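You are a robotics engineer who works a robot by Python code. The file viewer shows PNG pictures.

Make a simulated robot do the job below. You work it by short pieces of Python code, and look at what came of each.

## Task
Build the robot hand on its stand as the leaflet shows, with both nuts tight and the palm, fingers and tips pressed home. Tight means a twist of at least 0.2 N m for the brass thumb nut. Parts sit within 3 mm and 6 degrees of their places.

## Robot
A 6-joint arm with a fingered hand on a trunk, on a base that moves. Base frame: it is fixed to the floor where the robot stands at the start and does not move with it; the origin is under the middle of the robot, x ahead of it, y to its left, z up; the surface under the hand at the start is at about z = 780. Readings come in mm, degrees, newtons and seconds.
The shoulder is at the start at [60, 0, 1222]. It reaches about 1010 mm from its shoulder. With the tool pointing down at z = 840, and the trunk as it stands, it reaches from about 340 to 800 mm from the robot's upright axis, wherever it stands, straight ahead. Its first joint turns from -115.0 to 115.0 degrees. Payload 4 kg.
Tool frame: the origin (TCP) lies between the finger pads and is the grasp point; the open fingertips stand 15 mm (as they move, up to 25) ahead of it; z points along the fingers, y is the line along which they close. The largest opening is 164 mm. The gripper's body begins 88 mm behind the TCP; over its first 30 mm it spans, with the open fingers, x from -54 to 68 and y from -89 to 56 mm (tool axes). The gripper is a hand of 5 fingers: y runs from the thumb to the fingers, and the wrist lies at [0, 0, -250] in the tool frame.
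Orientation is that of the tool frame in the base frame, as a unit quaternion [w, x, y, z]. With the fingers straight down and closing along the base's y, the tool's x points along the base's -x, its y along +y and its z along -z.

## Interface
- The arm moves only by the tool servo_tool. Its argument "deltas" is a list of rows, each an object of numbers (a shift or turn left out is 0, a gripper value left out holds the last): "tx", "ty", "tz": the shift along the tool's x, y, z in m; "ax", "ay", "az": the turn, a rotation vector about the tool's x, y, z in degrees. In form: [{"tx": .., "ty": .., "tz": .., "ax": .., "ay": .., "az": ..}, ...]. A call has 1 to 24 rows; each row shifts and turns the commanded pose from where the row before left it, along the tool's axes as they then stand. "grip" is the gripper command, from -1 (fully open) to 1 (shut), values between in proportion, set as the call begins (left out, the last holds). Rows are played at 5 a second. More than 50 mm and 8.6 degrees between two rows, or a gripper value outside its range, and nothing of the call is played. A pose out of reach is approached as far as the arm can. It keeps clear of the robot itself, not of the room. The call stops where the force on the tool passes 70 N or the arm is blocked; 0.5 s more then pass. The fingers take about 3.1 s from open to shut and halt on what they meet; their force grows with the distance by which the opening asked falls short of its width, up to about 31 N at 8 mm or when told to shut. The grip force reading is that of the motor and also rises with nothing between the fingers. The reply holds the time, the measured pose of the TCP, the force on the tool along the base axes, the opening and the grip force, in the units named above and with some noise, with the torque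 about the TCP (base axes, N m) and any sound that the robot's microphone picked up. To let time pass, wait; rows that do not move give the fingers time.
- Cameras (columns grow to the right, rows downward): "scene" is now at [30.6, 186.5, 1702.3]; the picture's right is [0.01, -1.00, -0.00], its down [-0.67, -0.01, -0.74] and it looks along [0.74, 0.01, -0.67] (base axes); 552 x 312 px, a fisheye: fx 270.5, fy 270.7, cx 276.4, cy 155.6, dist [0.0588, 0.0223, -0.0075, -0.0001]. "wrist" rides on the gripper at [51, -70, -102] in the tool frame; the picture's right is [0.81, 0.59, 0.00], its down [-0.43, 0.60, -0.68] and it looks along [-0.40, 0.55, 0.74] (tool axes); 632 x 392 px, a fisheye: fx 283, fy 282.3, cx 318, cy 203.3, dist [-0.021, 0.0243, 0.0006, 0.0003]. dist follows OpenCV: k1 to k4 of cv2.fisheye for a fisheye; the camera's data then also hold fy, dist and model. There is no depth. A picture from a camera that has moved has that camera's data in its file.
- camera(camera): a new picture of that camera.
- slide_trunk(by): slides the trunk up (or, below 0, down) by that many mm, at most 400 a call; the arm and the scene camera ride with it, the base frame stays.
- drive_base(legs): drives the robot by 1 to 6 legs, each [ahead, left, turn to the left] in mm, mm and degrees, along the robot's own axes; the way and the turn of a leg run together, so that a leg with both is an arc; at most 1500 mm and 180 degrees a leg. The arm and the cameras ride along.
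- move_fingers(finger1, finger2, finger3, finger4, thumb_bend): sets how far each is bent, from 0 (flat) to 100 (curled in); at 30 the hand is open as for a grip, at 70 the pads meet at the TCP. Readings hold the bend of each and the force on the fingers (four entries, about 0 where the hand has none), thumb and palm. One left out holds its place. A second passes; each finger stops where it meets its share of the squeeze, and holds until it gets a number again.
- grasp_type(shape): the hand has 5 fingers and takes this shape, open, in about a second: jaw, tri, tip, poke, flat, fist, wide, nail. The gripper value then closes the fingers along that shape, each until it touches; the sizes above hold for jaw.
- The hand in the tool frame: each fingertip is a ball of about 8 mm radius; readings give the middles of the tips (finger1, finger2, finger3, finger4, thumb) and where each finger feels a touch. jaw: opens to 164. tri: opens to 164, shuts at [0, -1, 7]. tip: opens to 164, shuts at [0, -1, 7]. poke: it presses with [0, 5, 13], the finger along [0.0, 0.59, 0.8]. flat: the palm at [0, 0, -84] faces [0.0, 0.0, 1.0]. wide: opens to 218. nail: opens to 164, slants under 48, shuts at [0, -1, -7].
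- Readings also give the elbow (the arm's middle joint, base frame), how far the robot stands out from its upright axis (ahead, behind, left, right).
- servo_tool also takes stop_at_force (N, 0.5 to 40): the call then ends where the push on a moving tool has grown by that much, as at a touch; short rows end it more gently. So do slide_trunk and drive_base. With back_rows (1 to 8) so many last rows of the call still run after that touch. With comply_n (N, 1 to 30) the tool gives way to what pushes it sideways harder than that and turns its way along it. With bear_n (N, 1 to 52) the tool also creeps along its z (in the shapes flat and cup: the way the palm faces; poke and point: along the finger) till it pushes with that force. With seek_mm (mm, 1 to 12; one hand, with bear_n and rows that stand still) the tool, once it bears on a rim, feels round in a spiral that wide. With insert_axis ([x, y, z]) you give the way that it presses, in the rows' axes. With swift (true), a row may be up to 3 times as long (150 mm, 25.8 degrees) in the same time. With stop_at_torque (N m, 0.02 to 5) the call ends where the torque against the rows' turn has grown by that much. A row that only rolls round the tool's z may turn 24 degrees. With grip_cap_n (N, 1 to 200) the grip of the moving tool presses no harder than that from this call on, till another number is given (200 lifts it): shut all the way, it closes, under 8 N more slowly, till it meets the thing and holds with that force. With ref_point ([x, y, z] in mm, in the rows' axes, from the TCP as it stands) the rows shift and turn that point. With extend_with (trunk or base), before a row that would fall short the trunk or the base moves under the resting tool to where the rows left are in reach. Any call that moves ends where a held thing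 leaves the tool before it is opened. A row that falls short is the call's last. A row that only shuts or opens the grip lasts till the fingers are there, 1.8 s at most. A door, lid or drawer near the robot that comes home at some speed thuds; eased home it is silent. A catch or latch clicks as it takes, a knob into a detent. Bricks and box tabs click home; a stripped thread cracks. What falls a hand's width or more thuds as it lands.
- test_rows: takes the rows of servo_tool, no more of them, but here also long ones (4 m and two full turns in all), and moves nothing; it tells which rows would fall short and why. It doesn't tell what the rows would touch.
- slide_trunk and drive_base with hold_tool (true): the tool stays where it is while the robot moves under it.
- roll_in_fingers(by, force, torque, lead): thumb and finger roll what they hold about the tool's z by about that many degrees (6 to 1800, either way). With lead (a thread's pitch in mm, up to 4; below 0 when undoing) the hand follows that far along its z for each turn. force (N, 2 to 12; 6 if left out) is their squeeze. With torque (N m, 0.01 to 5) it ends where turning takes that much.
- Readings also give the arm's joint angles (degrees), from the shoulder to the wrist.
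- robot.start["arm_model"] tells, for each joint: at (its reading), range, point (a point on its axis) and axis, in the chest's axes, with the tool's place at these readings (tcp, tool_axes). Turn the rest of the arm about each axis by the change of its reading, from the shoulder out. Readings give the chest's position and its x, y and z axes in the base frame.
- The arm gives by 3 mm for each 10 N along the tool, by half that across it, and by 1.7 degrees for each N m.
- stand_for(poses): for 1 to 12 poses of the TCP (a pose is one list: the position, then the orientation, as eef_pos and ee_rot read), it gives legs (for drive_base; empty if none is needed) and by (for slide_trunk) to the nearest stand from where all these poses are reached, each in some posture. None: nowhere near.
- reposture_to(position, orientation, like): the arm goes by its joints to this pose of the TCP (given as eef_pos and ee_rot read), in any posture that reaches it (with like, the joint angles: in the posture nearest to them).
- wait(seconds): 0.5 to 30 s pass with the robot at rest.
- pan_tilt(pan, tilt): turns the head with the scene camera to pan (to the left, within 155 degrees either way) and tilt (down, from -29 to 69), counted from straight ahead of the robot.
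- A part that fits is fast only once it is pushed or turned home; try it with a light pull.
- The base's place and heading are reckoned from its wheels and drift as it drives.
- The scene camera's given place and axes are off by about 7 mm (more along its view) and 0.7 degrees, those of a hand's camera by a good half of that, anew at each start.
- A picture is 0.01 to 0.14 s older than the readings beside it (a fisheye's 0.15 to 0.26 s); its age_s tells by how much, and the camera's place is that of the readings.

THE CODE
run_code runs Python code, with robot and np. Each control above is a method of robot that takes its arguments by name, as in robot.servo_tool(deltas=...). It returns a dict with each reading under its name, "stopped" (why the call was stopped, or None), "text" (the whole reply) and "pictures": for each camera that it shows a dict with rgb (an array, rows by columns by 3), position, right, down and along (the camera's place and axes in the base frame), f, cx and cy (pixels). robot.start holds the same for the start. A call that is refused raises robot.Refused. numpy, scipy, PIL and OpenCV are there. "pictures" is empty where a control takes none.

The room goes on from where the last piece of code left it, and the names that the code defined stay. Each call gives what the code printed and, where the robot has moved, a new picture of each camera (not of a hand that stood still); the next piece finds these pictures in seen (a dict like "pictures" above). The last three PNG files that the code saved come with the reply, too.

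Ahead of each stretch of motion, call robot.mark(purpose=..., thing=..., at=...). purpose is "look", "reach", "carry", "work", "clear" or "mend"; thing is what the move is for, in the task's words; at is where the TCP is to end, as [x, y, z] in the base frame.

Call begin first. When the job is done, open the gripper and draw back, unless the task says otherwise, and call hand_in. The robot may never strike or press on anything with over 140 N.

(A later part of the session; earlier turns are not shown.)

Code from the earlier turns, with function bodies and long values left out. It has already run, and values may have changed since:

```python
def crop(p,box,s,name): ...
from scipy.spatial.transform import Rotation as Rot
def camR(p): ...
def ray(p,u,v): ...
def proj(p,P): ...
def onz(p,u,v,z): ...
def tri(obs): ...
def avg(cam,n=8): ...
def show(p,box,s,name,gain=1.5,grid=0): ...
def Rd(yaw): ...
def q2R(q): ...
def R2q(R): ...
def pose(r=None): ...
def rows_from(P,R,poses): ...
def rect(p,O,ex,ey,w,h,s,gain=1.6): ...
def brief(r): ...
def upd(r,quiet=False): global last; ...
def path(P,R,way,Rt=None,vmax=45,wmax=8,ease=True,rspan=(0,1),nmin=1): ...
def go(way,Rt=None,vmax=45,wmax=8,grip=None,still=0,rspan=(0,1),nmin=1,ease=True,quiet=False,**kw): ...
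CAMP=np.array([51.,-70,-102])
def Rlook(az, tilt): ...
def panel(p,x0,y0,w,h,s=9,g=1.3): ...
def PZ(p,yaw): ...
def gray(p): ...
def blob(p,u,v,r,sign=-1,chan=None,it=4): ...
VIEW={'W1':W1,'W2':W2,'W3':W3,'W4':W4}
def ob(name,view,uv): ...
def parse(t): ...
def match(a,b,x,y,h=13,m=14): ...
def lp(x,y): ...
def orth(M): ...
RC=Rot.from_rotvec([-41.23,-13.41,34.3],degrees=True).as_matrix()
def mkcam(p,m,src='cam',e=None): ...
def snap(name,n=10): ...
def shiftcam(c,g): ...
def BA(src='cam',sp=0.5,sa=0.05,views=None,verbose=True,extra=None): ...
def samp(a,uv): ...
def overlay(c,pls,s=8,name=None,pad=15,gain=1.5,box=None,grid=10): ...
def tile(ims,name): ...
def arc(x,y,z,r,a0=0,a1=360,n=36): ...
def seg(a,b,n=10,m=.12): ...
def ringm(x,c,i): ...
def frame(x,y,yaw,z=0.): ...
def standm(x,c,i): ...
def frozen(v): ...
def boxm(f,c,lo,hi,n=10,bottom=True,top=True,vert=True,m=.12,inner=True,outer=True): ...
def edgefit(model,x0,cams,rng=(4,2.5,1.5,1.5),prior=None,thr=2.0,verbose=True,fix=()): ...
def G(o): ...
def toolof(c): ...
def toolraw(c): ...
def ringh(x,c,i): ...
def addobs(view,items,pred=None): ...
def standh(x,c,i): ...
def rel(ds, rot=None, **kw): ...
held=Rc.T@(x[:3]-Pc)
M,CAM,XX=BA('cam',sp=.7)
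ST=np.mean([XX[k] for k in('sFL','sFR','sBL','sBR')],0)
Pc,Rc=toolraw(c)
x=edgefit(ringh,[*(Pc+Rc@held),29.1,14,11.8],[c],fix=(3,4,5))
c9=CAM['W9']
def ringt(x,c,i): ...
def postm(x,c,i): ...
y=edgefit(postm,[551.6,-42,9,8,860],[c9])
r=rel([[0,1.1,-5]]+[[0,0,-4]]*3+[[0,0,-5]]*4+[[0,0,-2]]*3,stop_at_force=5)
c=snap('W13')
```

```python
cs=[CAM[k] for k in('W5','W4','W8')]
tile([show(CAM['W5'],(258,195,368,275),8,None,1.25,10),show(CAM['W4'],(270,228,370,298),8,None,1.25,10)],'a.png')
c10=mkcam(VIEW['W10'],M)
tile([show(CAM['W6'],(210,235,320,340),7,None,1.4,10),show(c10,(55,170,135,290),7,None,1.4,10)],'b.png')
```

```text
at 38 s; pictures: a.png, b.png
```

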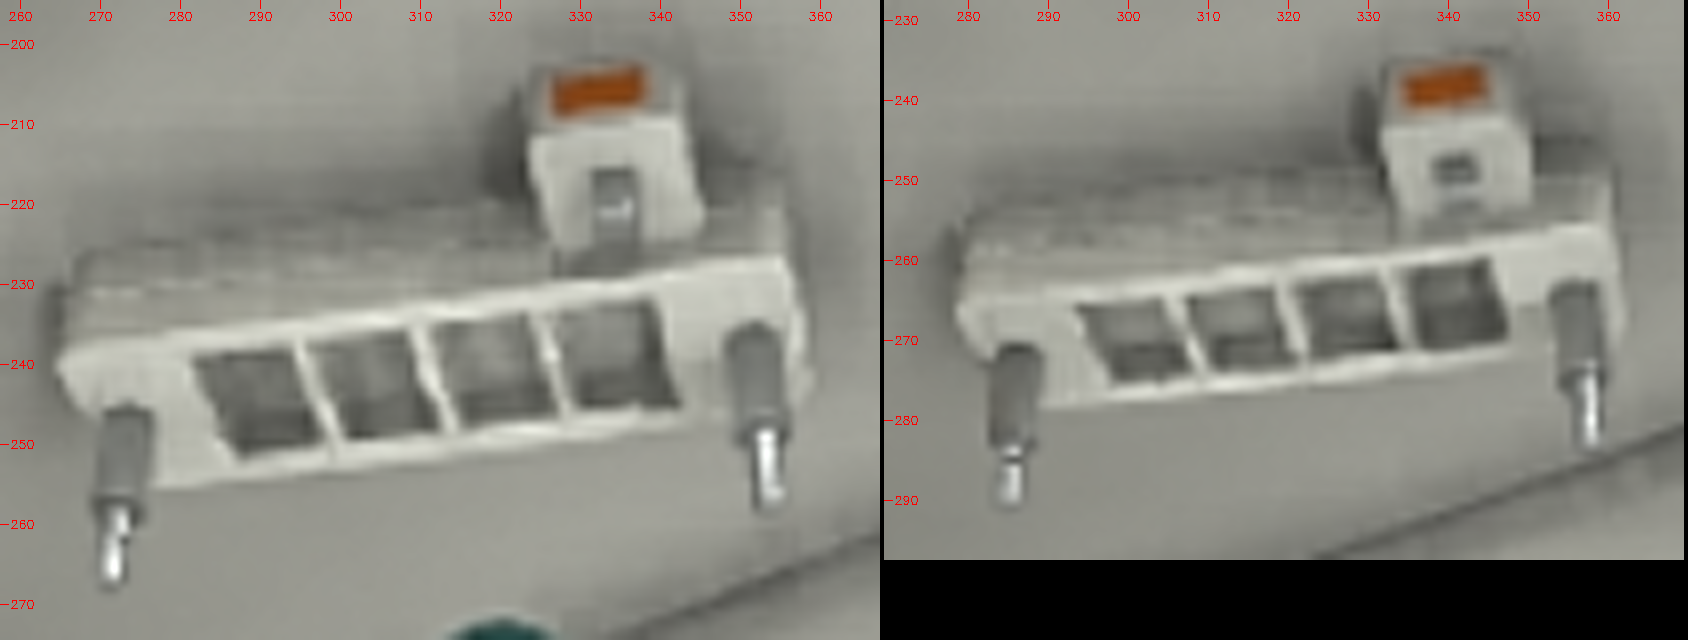

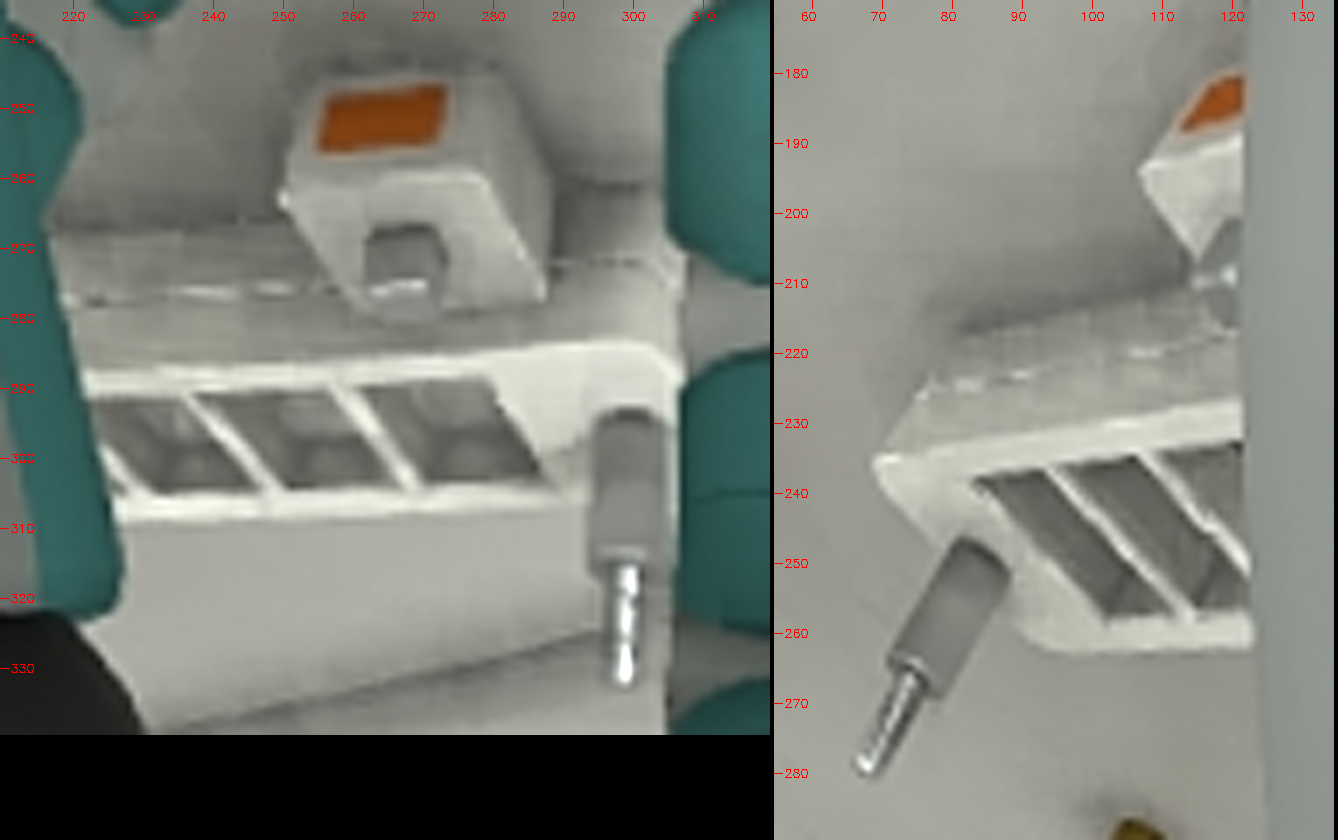

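```python
c5,c4,c6=CAM['W5'],CAM['W4'],CAM['W6']
F={'studL':[(c5,353.5,257),(c4,357.8,282.5),(c6,298.8,331.3)],'studR':[(c5,271.5,266.7),(c4,285.2,289.5),(c10,68,279)],
'pkLF':[(c5,339.3,231.7),(c4,345.3,259.8),(c6,279.5,288.2)],'pkLB':[(c5,342.8,245.5),(c4,347.7,269.8),(c6,287.5,303.3)],
'pkRF':[(c5,281.2,239),(c4,293.3,265.7),(c10,82.5,238)],'pkRB':[(c5,287,252),(c4,298,275.3),(c10,102,258)],
'thpeg':[(c5,334,221.5),(c6,267.5,277.5),(c4,341,251)]}
PT={}
for k,o in F.items():
    X,e=tri(o);PT[k]=X;print(k,X,np.abs(e).max().round(2))
d=PT['studL']-PT['studR'];print(np.linalg.norm(d),np.degrees(np.arctan2(d[1],d[0]))-90,(PT['studL']+PT['studR'])/2)
def cylm(c,x,y,z0,z1,r,n=8):
    d=np.array([x,y,0])-c['position']*[1,1,0];D=np.linalg.norm(d);d/=D;p=np.array([-d[1],d[0],0]);b=np.array([x,y,0.])-d*r*r/D
    return [(seg(b+s*p*r+[0,0,z0],b+s*p*r+[0,0,z1],n),0) for s in(1,-1)]
def rectm(f,cx,cy,z,hx,hy,n=8,m=.15,sides=(0,1,2,3)):
    q=[(cx-hx,cy-hy,z),(cx+hx,cy-hy,z),(cx+hx,cy+hy,z),(cx-hx,cy+hy,z)]
    return [(seg(f(q[k]),f(q[(k+1)%4]),n,m),0) for k in sides]
# x,y,yaw,ztop,pitch,hx,hy,studspan,standoff r,standoff h,half width
def palmm(x,c,i):
    f=frame(x[0],x[1],x[2]);o=[]
    for k in range(4): o+=rectm(f,0,(k-1.5)*x[4],x[3],x[5],x[6])
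    for s in(1,-1):
        p=f([0,s*x[7],0]);o+=cylm(c,p[0],p[1],x[3]+3,x[3]+x[9],x[8])
    o+=[(seg(f([x[10],-50,x[3]]),f([x[10],50,x[3]]),14),0)]
    return o
m=(PT['studL']+PT['studR'])/2
xp=edgefit(palmm,[m[0],m[1],np.degrees(np.arctan2(d[1],d[0]))-90,PT['pkLF'][2],25,17,10,66,5.5,22,22],[c5,c4,CAM['W1']],rng=(2,1.5,1.5),fix=(9,))
tile([overlay(c,palmm(xp,c,0),6,gain=1.25) for c in(c5,c6)],'a.png')
```

```text
studL [849.84 -99.77 848.82] 0.78
studR [ 816.42 -227.43  848.12] 0.62
pkLF [ 831.86 -113.73  805.66] 0.25
pkLB [ 861.53 -121.37  808.51] 0.59
pkRF [ 804.38 -205.54  807.16] 0.16
pkRB [ 838.22 -215.22  806.83] 0.4
thpeg [ 805.08 -110.48  806.98] 1.81
131.96574564820307 -14.670145093446493 [ 833.13 -163.6   848.47]
fit [ 834.7  -164.77  -15.35  806.13   25.06   17.43   10.62   66.19    5.85   22.     17.29] sd [0.32 0.18 0.25 0.28 0.12 0.16 0.15 0.19 0.16 0.43] n 487 medres px 0.17
at 38 s; pictures: a.png
```

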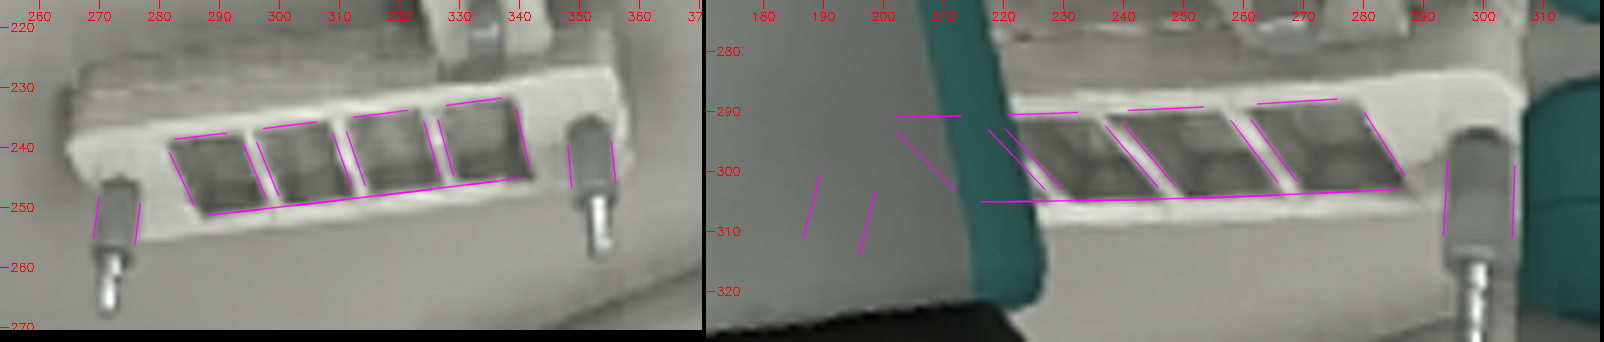

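```python
robot.mark(purpose='clear',thing='blue ring',at=[548,-40,900])
r=upd(robot.grasp_type(shape='tri'));print(r['fingertips'],r['bend'])
robot.mark(purpose='reach',thing='palm',at=[834,-164.5,799])
P,R=pose()
r=go([P+[0,0,65],[790,-140,915],[833,-164.5,868]],Rd(-105.2),vmax=42,grip=G(84),rspan=(.15,1));print(r['fingertips'],r['bend'],r['joint angles'])
c=snap('W14')
x=edgefit(palmm,xp,[c],fix=(3,4,7,9),rng=(3,2,1.5));overlay(c,palmm(x,c,0),6,'a.png',gain=1.25,pad=30);print(toolraw(c)[0])
```

```text
t=39.2 pos=[547.3 -40.2 849.1] yaw=-80.9 z_ax=[-0.003, 0.005, -1.0] F=[-0.6, -0.2, 0.8] T=[-0.04, 0.02, -0.02] open=156.2 gf=0.0 ff=[0.0, 0.0, 0.0, 0.0, 0.0, 0.0] stop=None
[[104.4, -33.9, -4.3], [51.1, 70.6, 9.1], [-49.5, 67.8, 8.6], [-103.6, -33.7, -2.9], [0.6, -86.7, 7.7]] [13.0, 32.0, 33.0, 13.0, 32.0]
t=42.2 pos=[ 832.8 -164.2  868.8] yaw=-105.3 z_ax=[-0.003, 0.0, -1.0] F=[-0.5, -0.3, -0.5] T=[-0.01, 0.0, 0.0] open=84.1 gf=0.1 ff=[0.0, 0.1, 0.0, 0.0, 0.1, 0.0] stop=None
    joints allow a turn about the tool's z of: [160.0, -170.0]
[[113.1, -36.8, -11.2], [28.6, 39.5, 5.5], [-29.0, 39.7, 5.9], [-111.2, -36.1, -8.4], [-0.4, -50.5, 6.4]] [0.0, 50.0, 50.0, 0.0, 50.0] [11.8, 71.3, 0.0, 50.2, 0.0, 58.5, 3.5]
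fit [ 834.22 -164.55  -15.11  806.13   25.06   17.47   10.58   66.19    6.82   22.     17.42] sd [0.06 0.09 0.11 0.06 0.11 0.14 0.15] n 169 medres px 0.21
[ 834.28 -164.59  866.77]
at 42 s; pictures: scene, wrist, a.png
```

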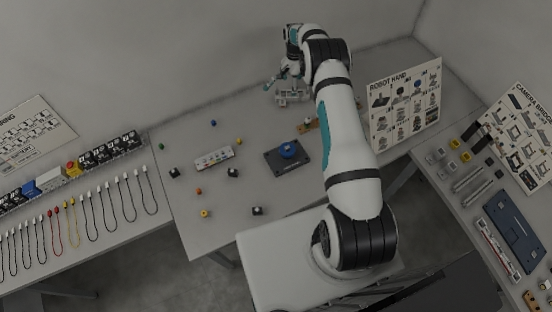

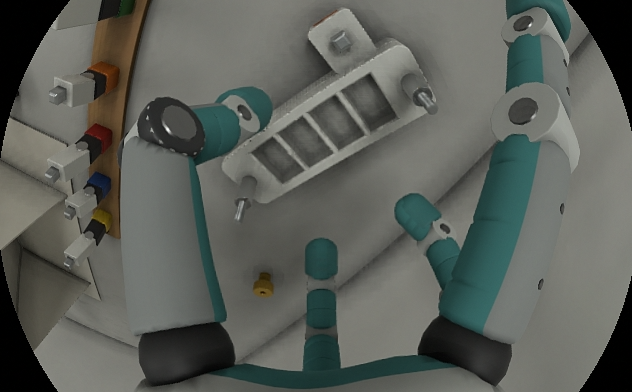

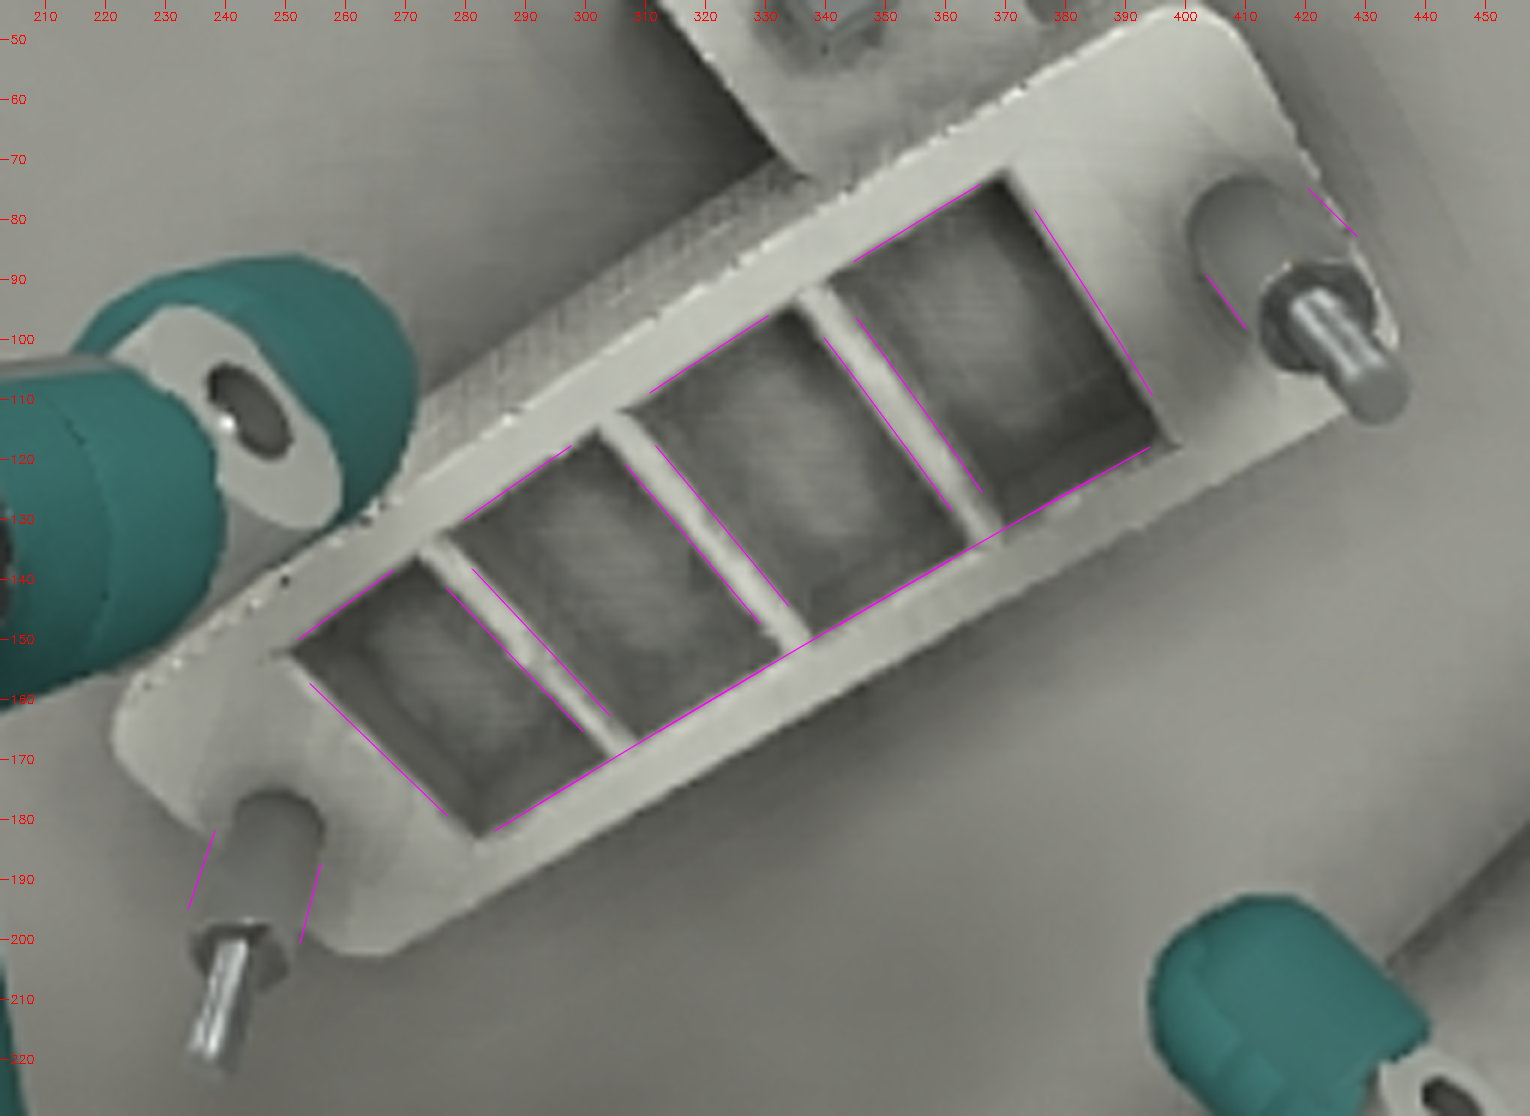

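```python
xp=x.copy()
r=rel([[0,0,-13],[0,0,-20],[0,0,-18],[0,0,-11],[0,0,-5]])
r=upd(robot.servo_tool(deltas=[{'tx':0.}]*3,grip=1.,grip_cap_n=28));print(r['fingertips'])
c=snap('W15')
def palmm(x,c,i):
    f=frame(x[0],x[1],x[2]);o=[]
    for k in range(4): o+=rectm(f,0,(k-1.5)*25.,x[3],x[4],x[5])
    return o
x=edgefit(palmm,[xp[0],xp[1],xp[2],806.1,17.47,10.58],[c],fix=(3,4,5),rng=(6,4,2,1.5));overlay(c,palmm(x,c,0),5,'a.png',gain=1.25,pad=60);print(toolraw(c)[0])
```

```text
t=43.7 pos=[ 835.1 -164.1  801.5] yaw=-105.1 z_ax=[-0.002, -0.001, -1.0] F=[0.0, 0.7, -0.5] T=[-0.03, -0.01, 0.01] open=84.1 gf=0.1 ff=[0.0, 0.0, 0.0, 0.0, 0.1, 0.0] stop=None
    joints allow a turn about the tool's z of: [160.0, -170.0]
t=47.0 pos=[ 835.  -164.2  801. ] yaw=-105.1 z_ax=[-0.002, -0.001, -1.0] F=[-0.2, 0.1, 0.4] T=[-0.02, 0.02, 0.0] open=53.1 gf=28.2 ff=[0.0, 14.4, 15.3, 0.0, 29.6, 0.0] stop=None
    mean force: [-0.04, -0.1, -0.02] | touch: [-, [17.4, 22.7, 5.2], [-16.7, 22.7, 4.9], -, [0.0, -27.3, 5.9]] | joints allow a turn about the tool's z of: [160.0, -170.0]
[[88.2, -28.9, 5.0], [17.2, 28.3, 4.9], [-16.8, 28.3, 5.1], [-89.5, -30.7, 5.1], [-0.2, -30.2, 6.1]]
fit [ 834.69 -164.59  -15.52  806.1    17.47   10.58] sd [0.09 0.08 0.16] n 129 medres px 0.62
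[ 835.   -163.92  801.73]
at 47 s; pictures: scene, wrist, a.png
```

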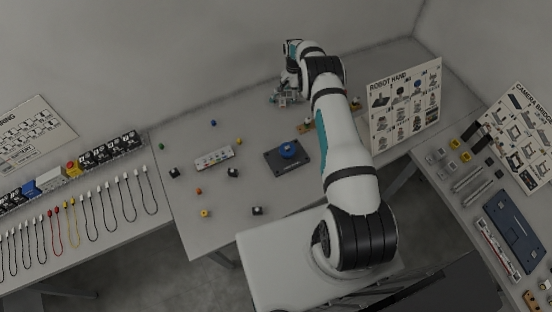

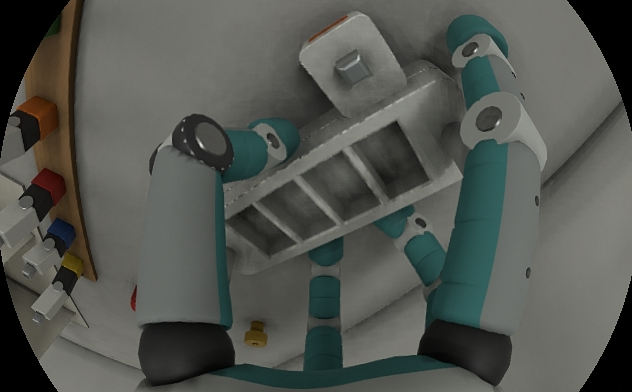

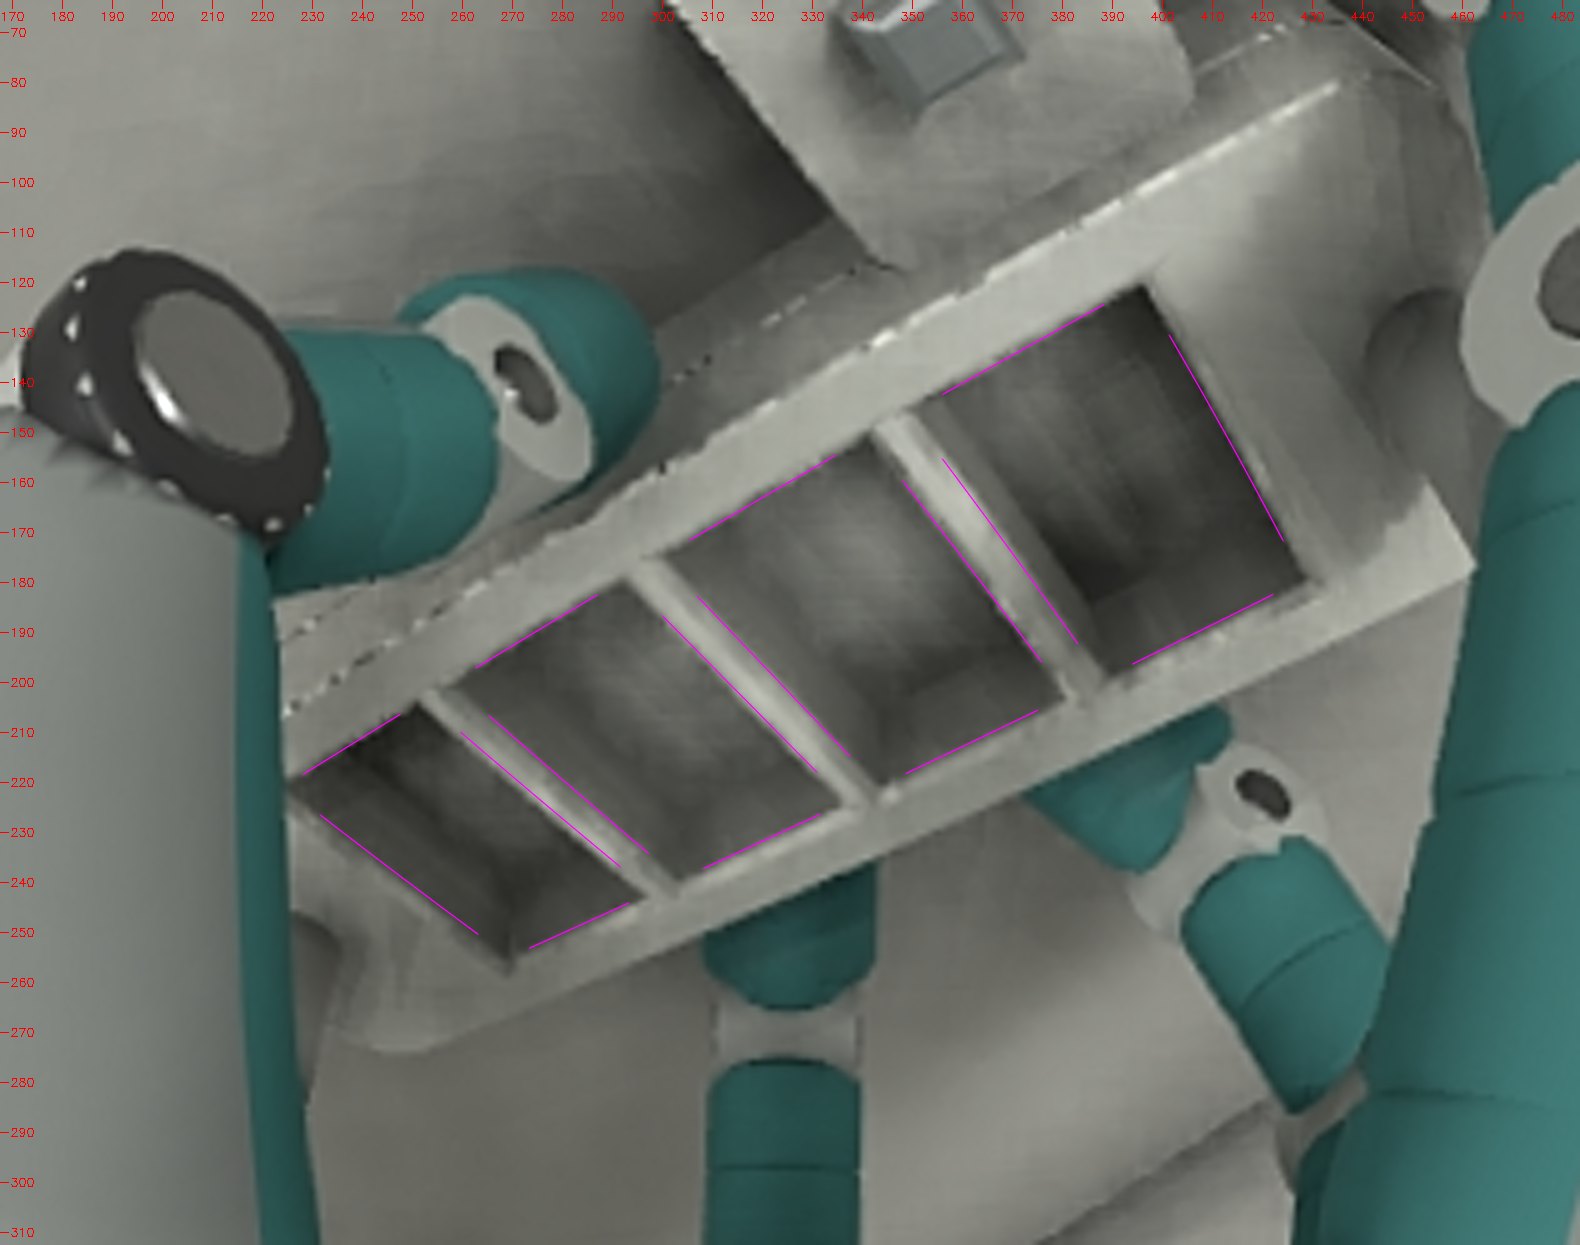

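```python
def frame6(x):
    Rm=Rot.from_euler('z',x[3],degrees=True).as_matrix()@Rot.from_rotvec([x[4],x[5],0],degrees=True).as_matrix()
    return lambda p: np.asarray(p,float)@Rm.T+np.array(x[:3])
def palm6(x,c,i):
    f=frame6(x);o=[]
    for k in range(4): o+=rectm(f,0,(k-1.5)*25.,0,x[6],x[7])
    o+=[(seg(f([x[8],-62,0]),f([x[8],66,0]),24,0),0)]
    return o
x=edgefit(palm6,[*xp[:2],806.1,xp[2],0,0,17.47,10.58,22],[mkcam(VIEW['W14'],M)],rng=(3,2,1.5),fix=(4,5))
x=edgefit(palm6,[834.7,-164.6,806.5,-15.3,0,0,17.47,10.58,x[8]],[c],rng=(3,2,1.5,1.5),fix=(4,5))
overlay(c,palm6(x,c,0),4,'a.png',gain=1.25,pad=20)
Pc,Rc=toolraw(c);held=Rc.T@(x[:3]-Pc);dyaw=x[3]-np.degrees(np.arctan2(-Rc[0,1],Rc[1,1]));print(held,dyaw)
xph=x.copy()
Rt=Rd(9-dyaw);T=np.array([ST[0],ST[1],870+26.5])-Rt@held
robot.mark(purpose='carry',thing='palm',at=[float(T[0]),float(T[1]),868.])
P,R=pose()
r=go([P+[0,0,120],[600,-60,922],T],Rt,vmax=36,rspan=(.2,.9))
c=snap('W16')
```

```text
fit [ 835.03 -165.54  803.77  -15.11    0.      0.     17.72   10.65   21.14] sd [0.15 0.17 0.39 0.12 0.08 0.07 2.14] n 135 medres px 0.12
fit [ 834.07 -163.86  807.37  -15.62    0.      0.     17.61   10.45   17.73] sd [0.12 0.11 0.17 0.1  0.06 0.05 0.14] n 154 medres px 0.15
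[-0.18 -0.91 -5.64] 89.54250822070591
t=51.2 pos=[552.1 -41.  890.7] yaw=-80.5 z_ax=[0.003, 0.0, -1.0] F=[-0.5, -0.4, -1.3] T=[-0.03, -0.03, -0.01] open=53.2 gf=27.8 ff=[0.0, 15.5, 15.9, 0.0, 31.4, 0.0] stop=None
    touch: [-, [18.6, 21.9, 4.5], [-19.8, 22.3, 5.4], -, [-0.5, -27.9, 5.9]] | joints allow a turn about the tool's z of: [180.0, -160.0]
at 51 s; pictures: scene, wrist, a.png
```

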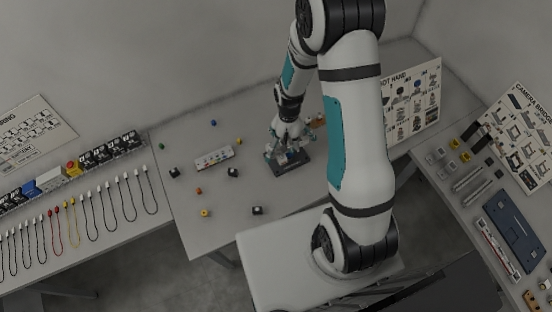

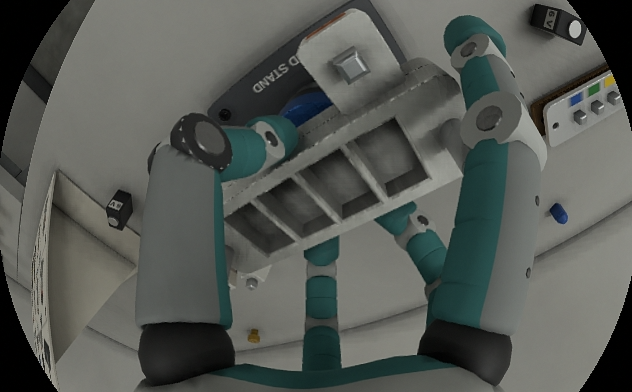

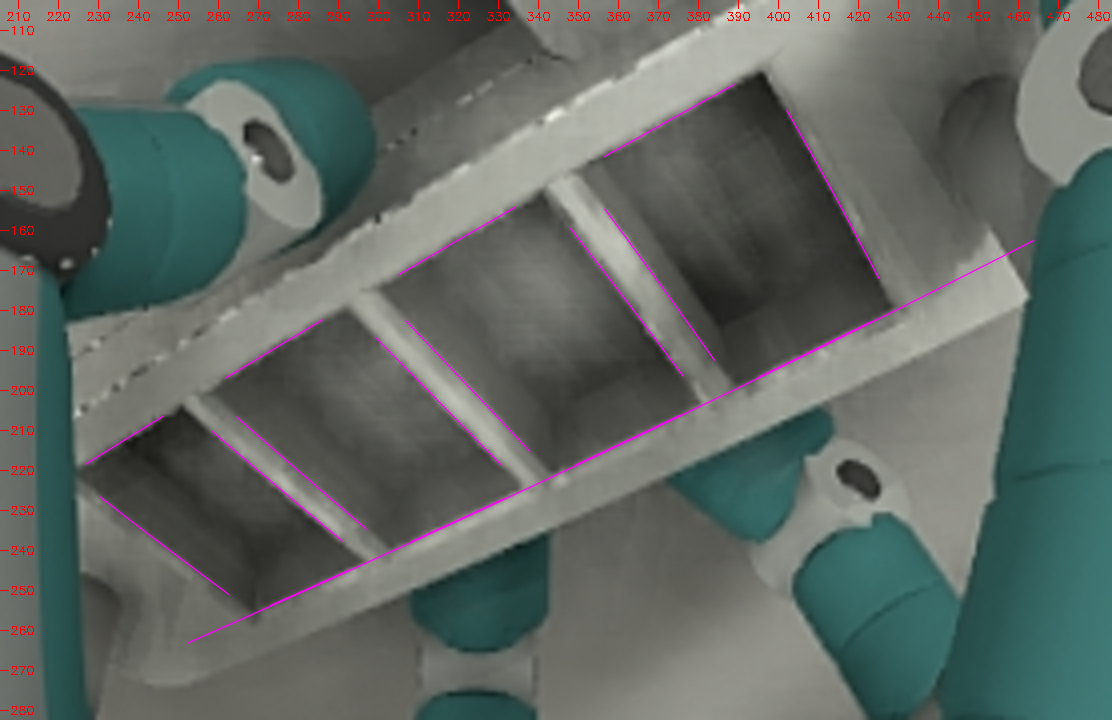

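```python
def mkcam(p,m,src='mix',e=None):
    Rc=orth(camR(p)) if 'raw' not in p else p['raw'][1]
    pos=p['position'] if 'raw' not in p else p['raw'][0]
    q=dict(p);q['raw']=(pos,Rc)
    Rt=Rc@RC.T
    if src=='eef': pos=p['eef'][0]+Rt@CAMP
    if src=='mix': pos=(pos+p['eef'][0]+Rt@CAMP)/2
    q['tool']=(pos-Rt@CAMP+(e[:3] if e is not None else 0),Rt)
    Rn=Rt@Rot.from_rotvec(m[3:6],degrees=True).as_matrix()@RC
    pos=pos+Rt@m[:3]
    if e is not None:
        pos=pos+e[:3];Rn=Rot.from_rotvec(e[3:],degrees=True).as_matrix()@Rn
    q['position']=pos;q['right'],q['down'],q['along']=Rn.T
    return q
def toolraw(c): return c['tool']
addobs('W13',[('sFL',5,-1),('rackhole',3,-1),('plholeR',2.8,-1)])
addobs('W16',[('sFR',5,-1),('horn2',6,1),('plholeR',2.8,-1)])
M,CAM,XX=BA('mix',sp=.7);c=CAM['W16']
ST=np.mean([XX[k] for k in('sFL','sFR','sBL','sBR')],0);print(ST)
def palm6(x,c,i):
    f=frame6(x);o=[]
    for k in range(4): o+=rectm(f,0,(k-1.5)*25.,0,x[6],x[7])
    return o
Pc,Rc=toolraw(c)
x=edgefit(palm6,[*(Pc+Rc@held),9,0,0,17.6,10.5],[c],rng=(5,3,2,1.5,1.5),fix=(4,5))
x2=edgefit(palm6,x,[c],rng=(2,1.5,1.5))
print(Pc,Rc.T@(x[:3]-Pc))
def platem(x,c,i):
    f=frame(x[0],x[1],x[2]);return [(seg(f([-55,-66,x[3]]),f([-55,30,x[3]]),30,0),0),(seg(f([-45,75,x[3]]),f([-10,75,x[3]]),10,0),0)]
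overlay(c,palm6(x2,c,0)+[arc(ST[0],ST[1],847,29),arc(ST[0],ST[1],833,29)]+platem([ST[0],ST[1],9,791.5],c,0),5,'a.png',gain=1.25,pad=10);
```

```text
sFL [368.72  33.71] [ 0.   -1.17] 8.8
rackhole [283.33 261.66] [-0.05 -1.26] 3.0
plholeR [580.34 153.22] [ 0.05 -0.93] 2.9
sFR [225.08 115.26] [-0.48 -0.61] 6.1
horn2 [575.28  29.42] [-0.59 -0.33] 6.6
plholeR [555.61 125.72] [-0.43 -0.62] 2.6
mix cost 18.0 mount [ 0.65 -2.42  1.61 -0.1  -0.43  0.19] sd [1.   1.24 2.42 0.09 0.09 0.12] grp [-0.65  0.97  0.02]
{'W1': [-0.05, -0.1, -0.08, 0.01, -0.0, 0.05], 'W2': [-0.01, -0.03, -0.48, 0.02, 0.01, -0.0], 'W3': [0.23, -0.24, 0.94, -0.03, -0.01, -0.07], 'W4': [-0.17, 0.38, -0.6, 0.0, 0.02, 0.0], 'W5': [-0.18, 1.01, -0.04, 0.03, 0.0, 0.01], 'W6': [-0.41, 0.22, -0.85, 0.01, 0.0, -0.01], 'W7': [0.07, -0.83, 0.07, -0.0, 0.01, 0.0], 'W8': [0.86, -0.21, -0.01, 0.01, -0.02, -0.02], 'W9': [-0.38, -0.05, -0.0, -0.0, 0.0, 0.03], 'W12': [0.12, -0.28, -0.02, -0.01, 0.01, -0.03], 'W13': [0.07, -0.09, 0.67, -0.03, -0.02, 0.01], 'W16': [-0.05, 0.3, 0.45, 0.01, -0.01, 0.02]}
{'sFL': [499.7, 13.5, 792.1], 'sFR': [519.0, -109.2, 791.4], 'sBR': [601.8, -96.1, 791.5], 'sBL': [582.5, 26.6, 792.2], 'rackhole': [656.5, -136.0, 786.5], 'horn4': [535.8, -299.8, 821.0], 'horn2': [546.4, 171.2, 813.8], 'plholeR': [639.2, 159.0, 801.0], 'blackring': [701.1, 0.1, 794.5]}
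[550.74 -41.29 791.77]
fit [549.28 -40.99 895.2    8.87   0.     0.    17.64  10.51] sd [0.15 0.07 0.18 0.1  0.06 0.05] n 134 medres px 0.12
fit [549.28 -41.01 895.16   8.85  -0.06  -0.54  17.53  10.51] sd [0.24 0.08 0.27 0.21 0.27 0.77 0.2  0.05] n 136 medres px 0.13
[552.12 -40.71 890.22] [ 0.17 -2.84 -4.98]
at 51 s; pictures: a.png
```

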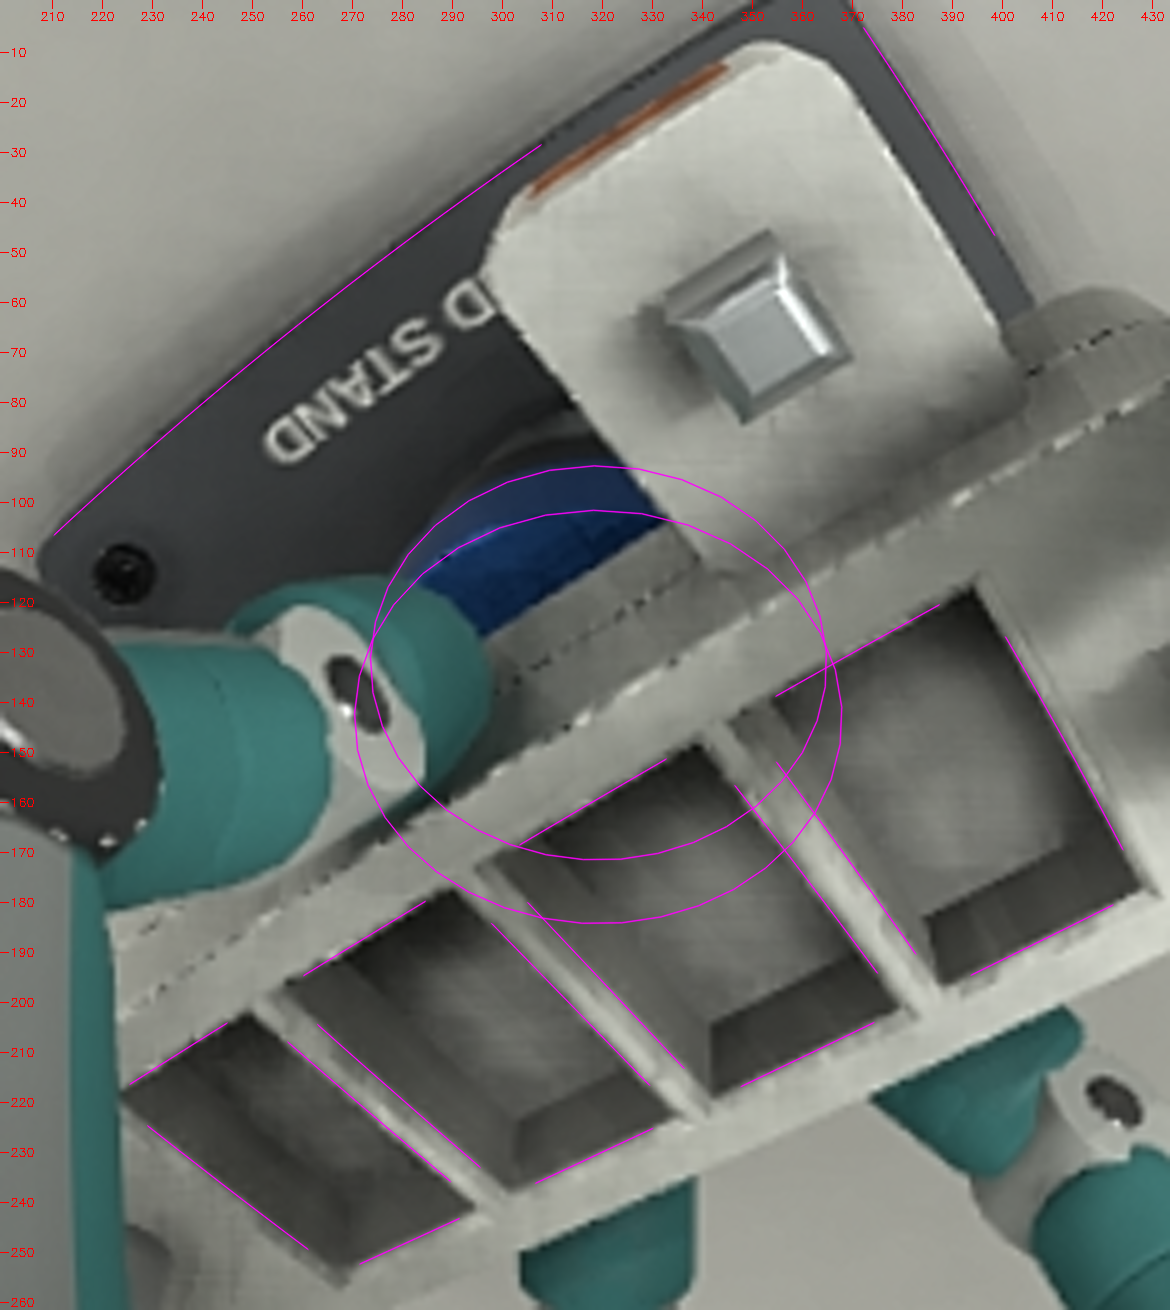

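```python
z0=pose()[0][2]
r=rel([[1.4,-.3,-3]]+[[0,0,-2]]*10,rot=[[0,0,.12]],stop_at_force=6)
print('went',z0-pose()[0][2])
c=snap('W17');Pc,Rc=toolraw(c)
x=edgefit(palm6,[*(Pc+Rc@[.17,-2.84,-5]),9,0,0,17.6,10.5],[c],rng=(4,3,2,1.5,1.5),fix=(6,7));print(Rc.T@(x[:3]-Pc))
```

```text
t=54.1 pos=[553.2 -40.  871.8] yaw=-80.6 z_ax=[-0.003, -0.003, -1.0] F=[-2.1, 0.8, 1.1] T=[-0.02, 0.11, -0.01] open=53.5 gf=27.8 ff=[0.0, 15.4, 16.0, 0.0, 33.9, 0.1] stop=stopped in row 11: the force on the tool changed by as much as was asked; the commanded pose now lies on the row's line, as far along as the tool got
    touch: [-, [21.1, 21.8, 5.2], [-20.1, 20.5, 4.6], -, [0.3, -29.2, 6.2]] | joints allow a turn about the tool's z of: [180.0, -160.0] | heard: snap | stopped in row 11: the force on the tool changed by as much as was asked; the commanded pose now lies on the row's line, as far along as the tool got
went 18.90000000000009
fit [550.48 -40.02 877.48   8.87  -0.31   0.86  17.6   10.5 ] sd [0.16 0.07 0.2  0.18 0.22 0.27] n 133 medres px 0.13
[ 0.55 -3.08 -5.27]
at 54 s; pictures: scene, wrist
```

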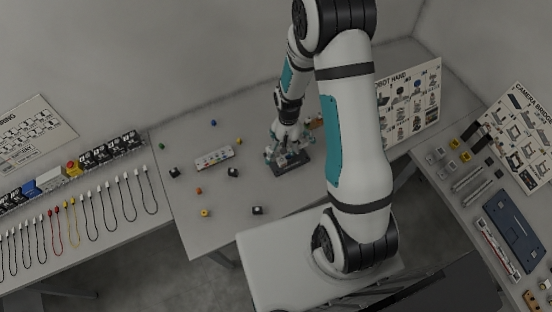

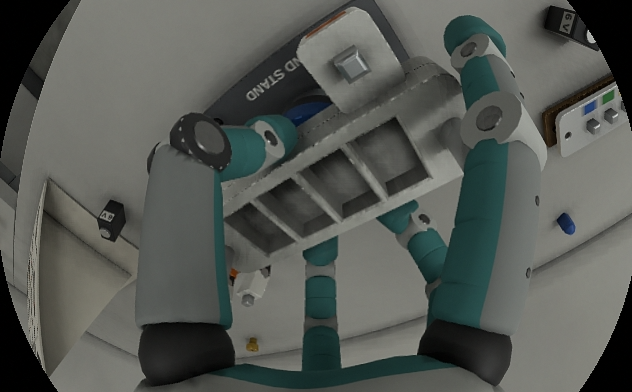

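```python
robot.mark(purpose='work',thing='palm',at=[553,-40,867])
z0=pose()[0][2]
r=rel([[0,0,-1.5]]*9,stop_at_force=25)
print('went',z0-pose()[0][2])
c=snap('W18');Pc,Rc=toolraw(c)
x=edgefit(palm6,[*(Pc+Rc@[.55,-3.08,-5.3]),9,0,0,17.6,10.5],[c],rng=(6,4,3,2,1.5,1.5),fix=(6,7));print(Rc.T@(x[:3]-Pc))
```

```text
t=56.2 pos=[552.5 -41.2 865.9] yaw=-80.6 z_ax=[-0.003, -0.003, -1.0] F=[-5.0, 0.3, 22.2] T=[0.0, 0.25, -0.05] open=53.9 gf=28.0 ff=[0.2, 13.9, 13.7, 0.1, 32.4, 0.1] stop=None
    touch: [-, [16.5, 22.9, 4.0], [-14.8, 22.3, 4.0], -, [0.1, -26.9, 5.6]] | joints allow a turn about the tool's z of: [180.0, -160.0]
went 5.899999999999977
fit [543.44 -41.85 875.61   9.01  -0.55   1.37  17.6   10.5 ] sd [0.19 0.09 0.24 0.21 0.28 0.45] n 104 medres px 0.24
[ 0.46 -8.96 -9.64]
at 56 s; pictures: scene, wrist
```

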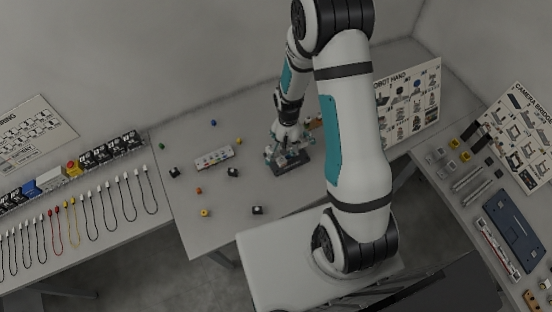

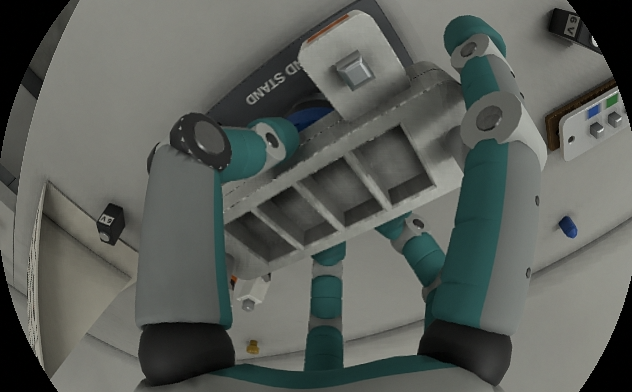

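```python
addobs('W17',[('plholeR',2.8,-1)]);addobs('W18',[('plholeR',2.8,-1)])
ims=[]
for k,z in(('W17',877),('W18',875.5)):
    c=mkcam(VIEW[k],M)
    x=edgefit(palm6,[550.5,-41,z,9,0,0,17.6,10.5],[c],rng=(3,2,1.5,1.5),fix=(6,7));print(c['tool'][0],VIEW[k]['eef'][0])
    ims.append(overlay(c,palm6(x,c,0)+[arc(ST[0],ST[1],847,29,100,240),arc(ST[0],ST[1],833,29,100,240)],3.5,gain=1.4,box=(210,0,440,280)))
tile(ims,'a.png')
```

```text
plholeR [566.52 134.67] [0.99 0.08] 2.8
plholeR [571.24 139.67] [-0.46 -0.92] 2.8
fit [550.48 -40.02 877.48   8.87  -0.31   0.86  17.6   10.5 ] sd [0.16 0.07 0.2  0.18 0.22 0.27] n 133 medres px 0.13
[553.6  -40.07 872.2 ] [553.2 -40.  871.8]
fit [550.35 -40.64 875.82   8.87  -0.21   0.68  17.6   10.5 ] sd [0.17 0.07 0.19 0.2  0.22 0.26] n 133 medres px 0.17
[552.31 -40.87 865.92] [552.5 -41.2 865.9]
at 56 s; pictures: a.png
```

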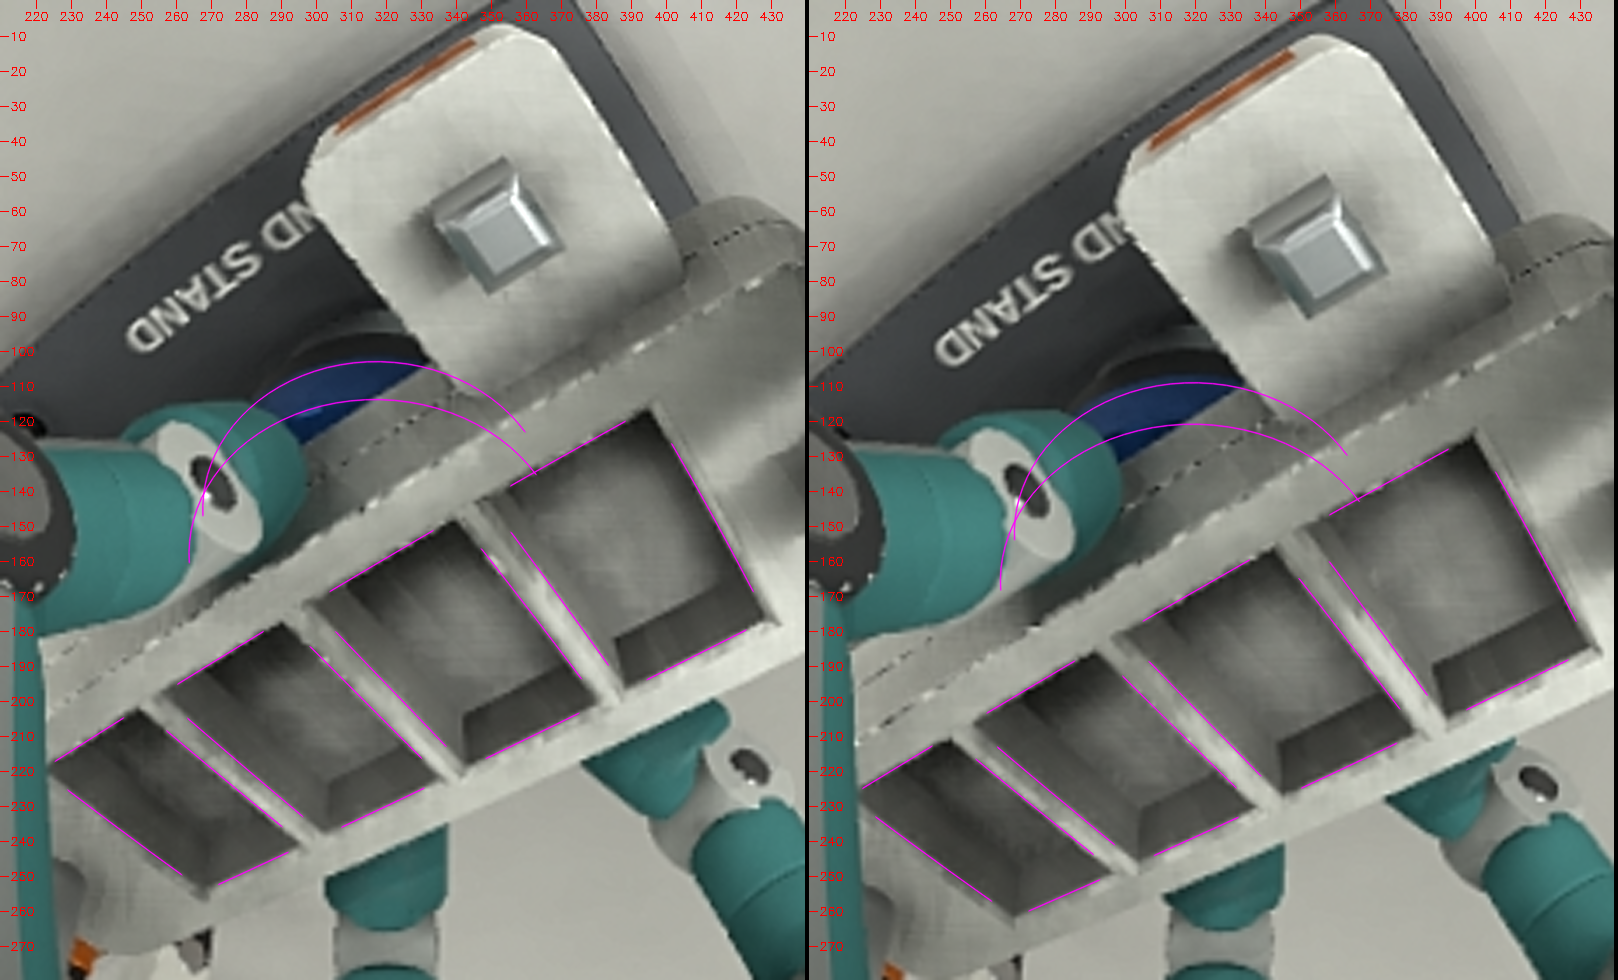

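```python
z0=pose()[0][2]
r=rel([[-.4,0,-1.5]]*4+[[0,0,0]]*2)
c=snap('W19');addobs('W19',[('plholeR',2.8,-1)])
x=edgefit(palm6,[550.5,-41,875.3,9,0,0,17.6,10.5],[c],rng=(3,2,1.5,1.5),fix=(6,7));print(c['tool'][0])
overlay(c,palm6(x,c,0)+[arc(ST[0],ST[1],847,29,100,240),arc(ST[0],ST[1],833,29,100,240)],3.5,'a.png',gain=1.4,box=(210,0,440,280));
```

```text
t=57.5 pos=[552.2 -41.9 864.4] yaw=-80.8 z_ax=[0.0, -0.003, -1.0] F=[-3.4, 0.4, 29.0] T=[-0.01, 0.28, -0.04] open=54.7 gf=27.9 ff=[0.9, 14.6, 14.5, 0.3, 35.3, 0.0] stop=None
    mean force: [-4.18, 0.2, 29.57] | touch: [[76.8, -27.4, -16.8], [14.1, 23.1, 3.1], [-13.1, 22.1, 2.9], -, [0.1, -28.4, 6.3]] | joints allow a turn about the tool's z of: [180.0, -160.0]
plholeR [572.7  139.88] [0.65 0.43] 2.8
fit [550.55 -40.63 877.5    8.95  -0.09   0.8   17.6   10.5 ] sd [0.17 0.07 0.19 0.19 0.22 0.24] n 132 medres px 0.15
[552.66 -41.04 863.41]
at 58 s; pictures: scene, wrist, a.png
```

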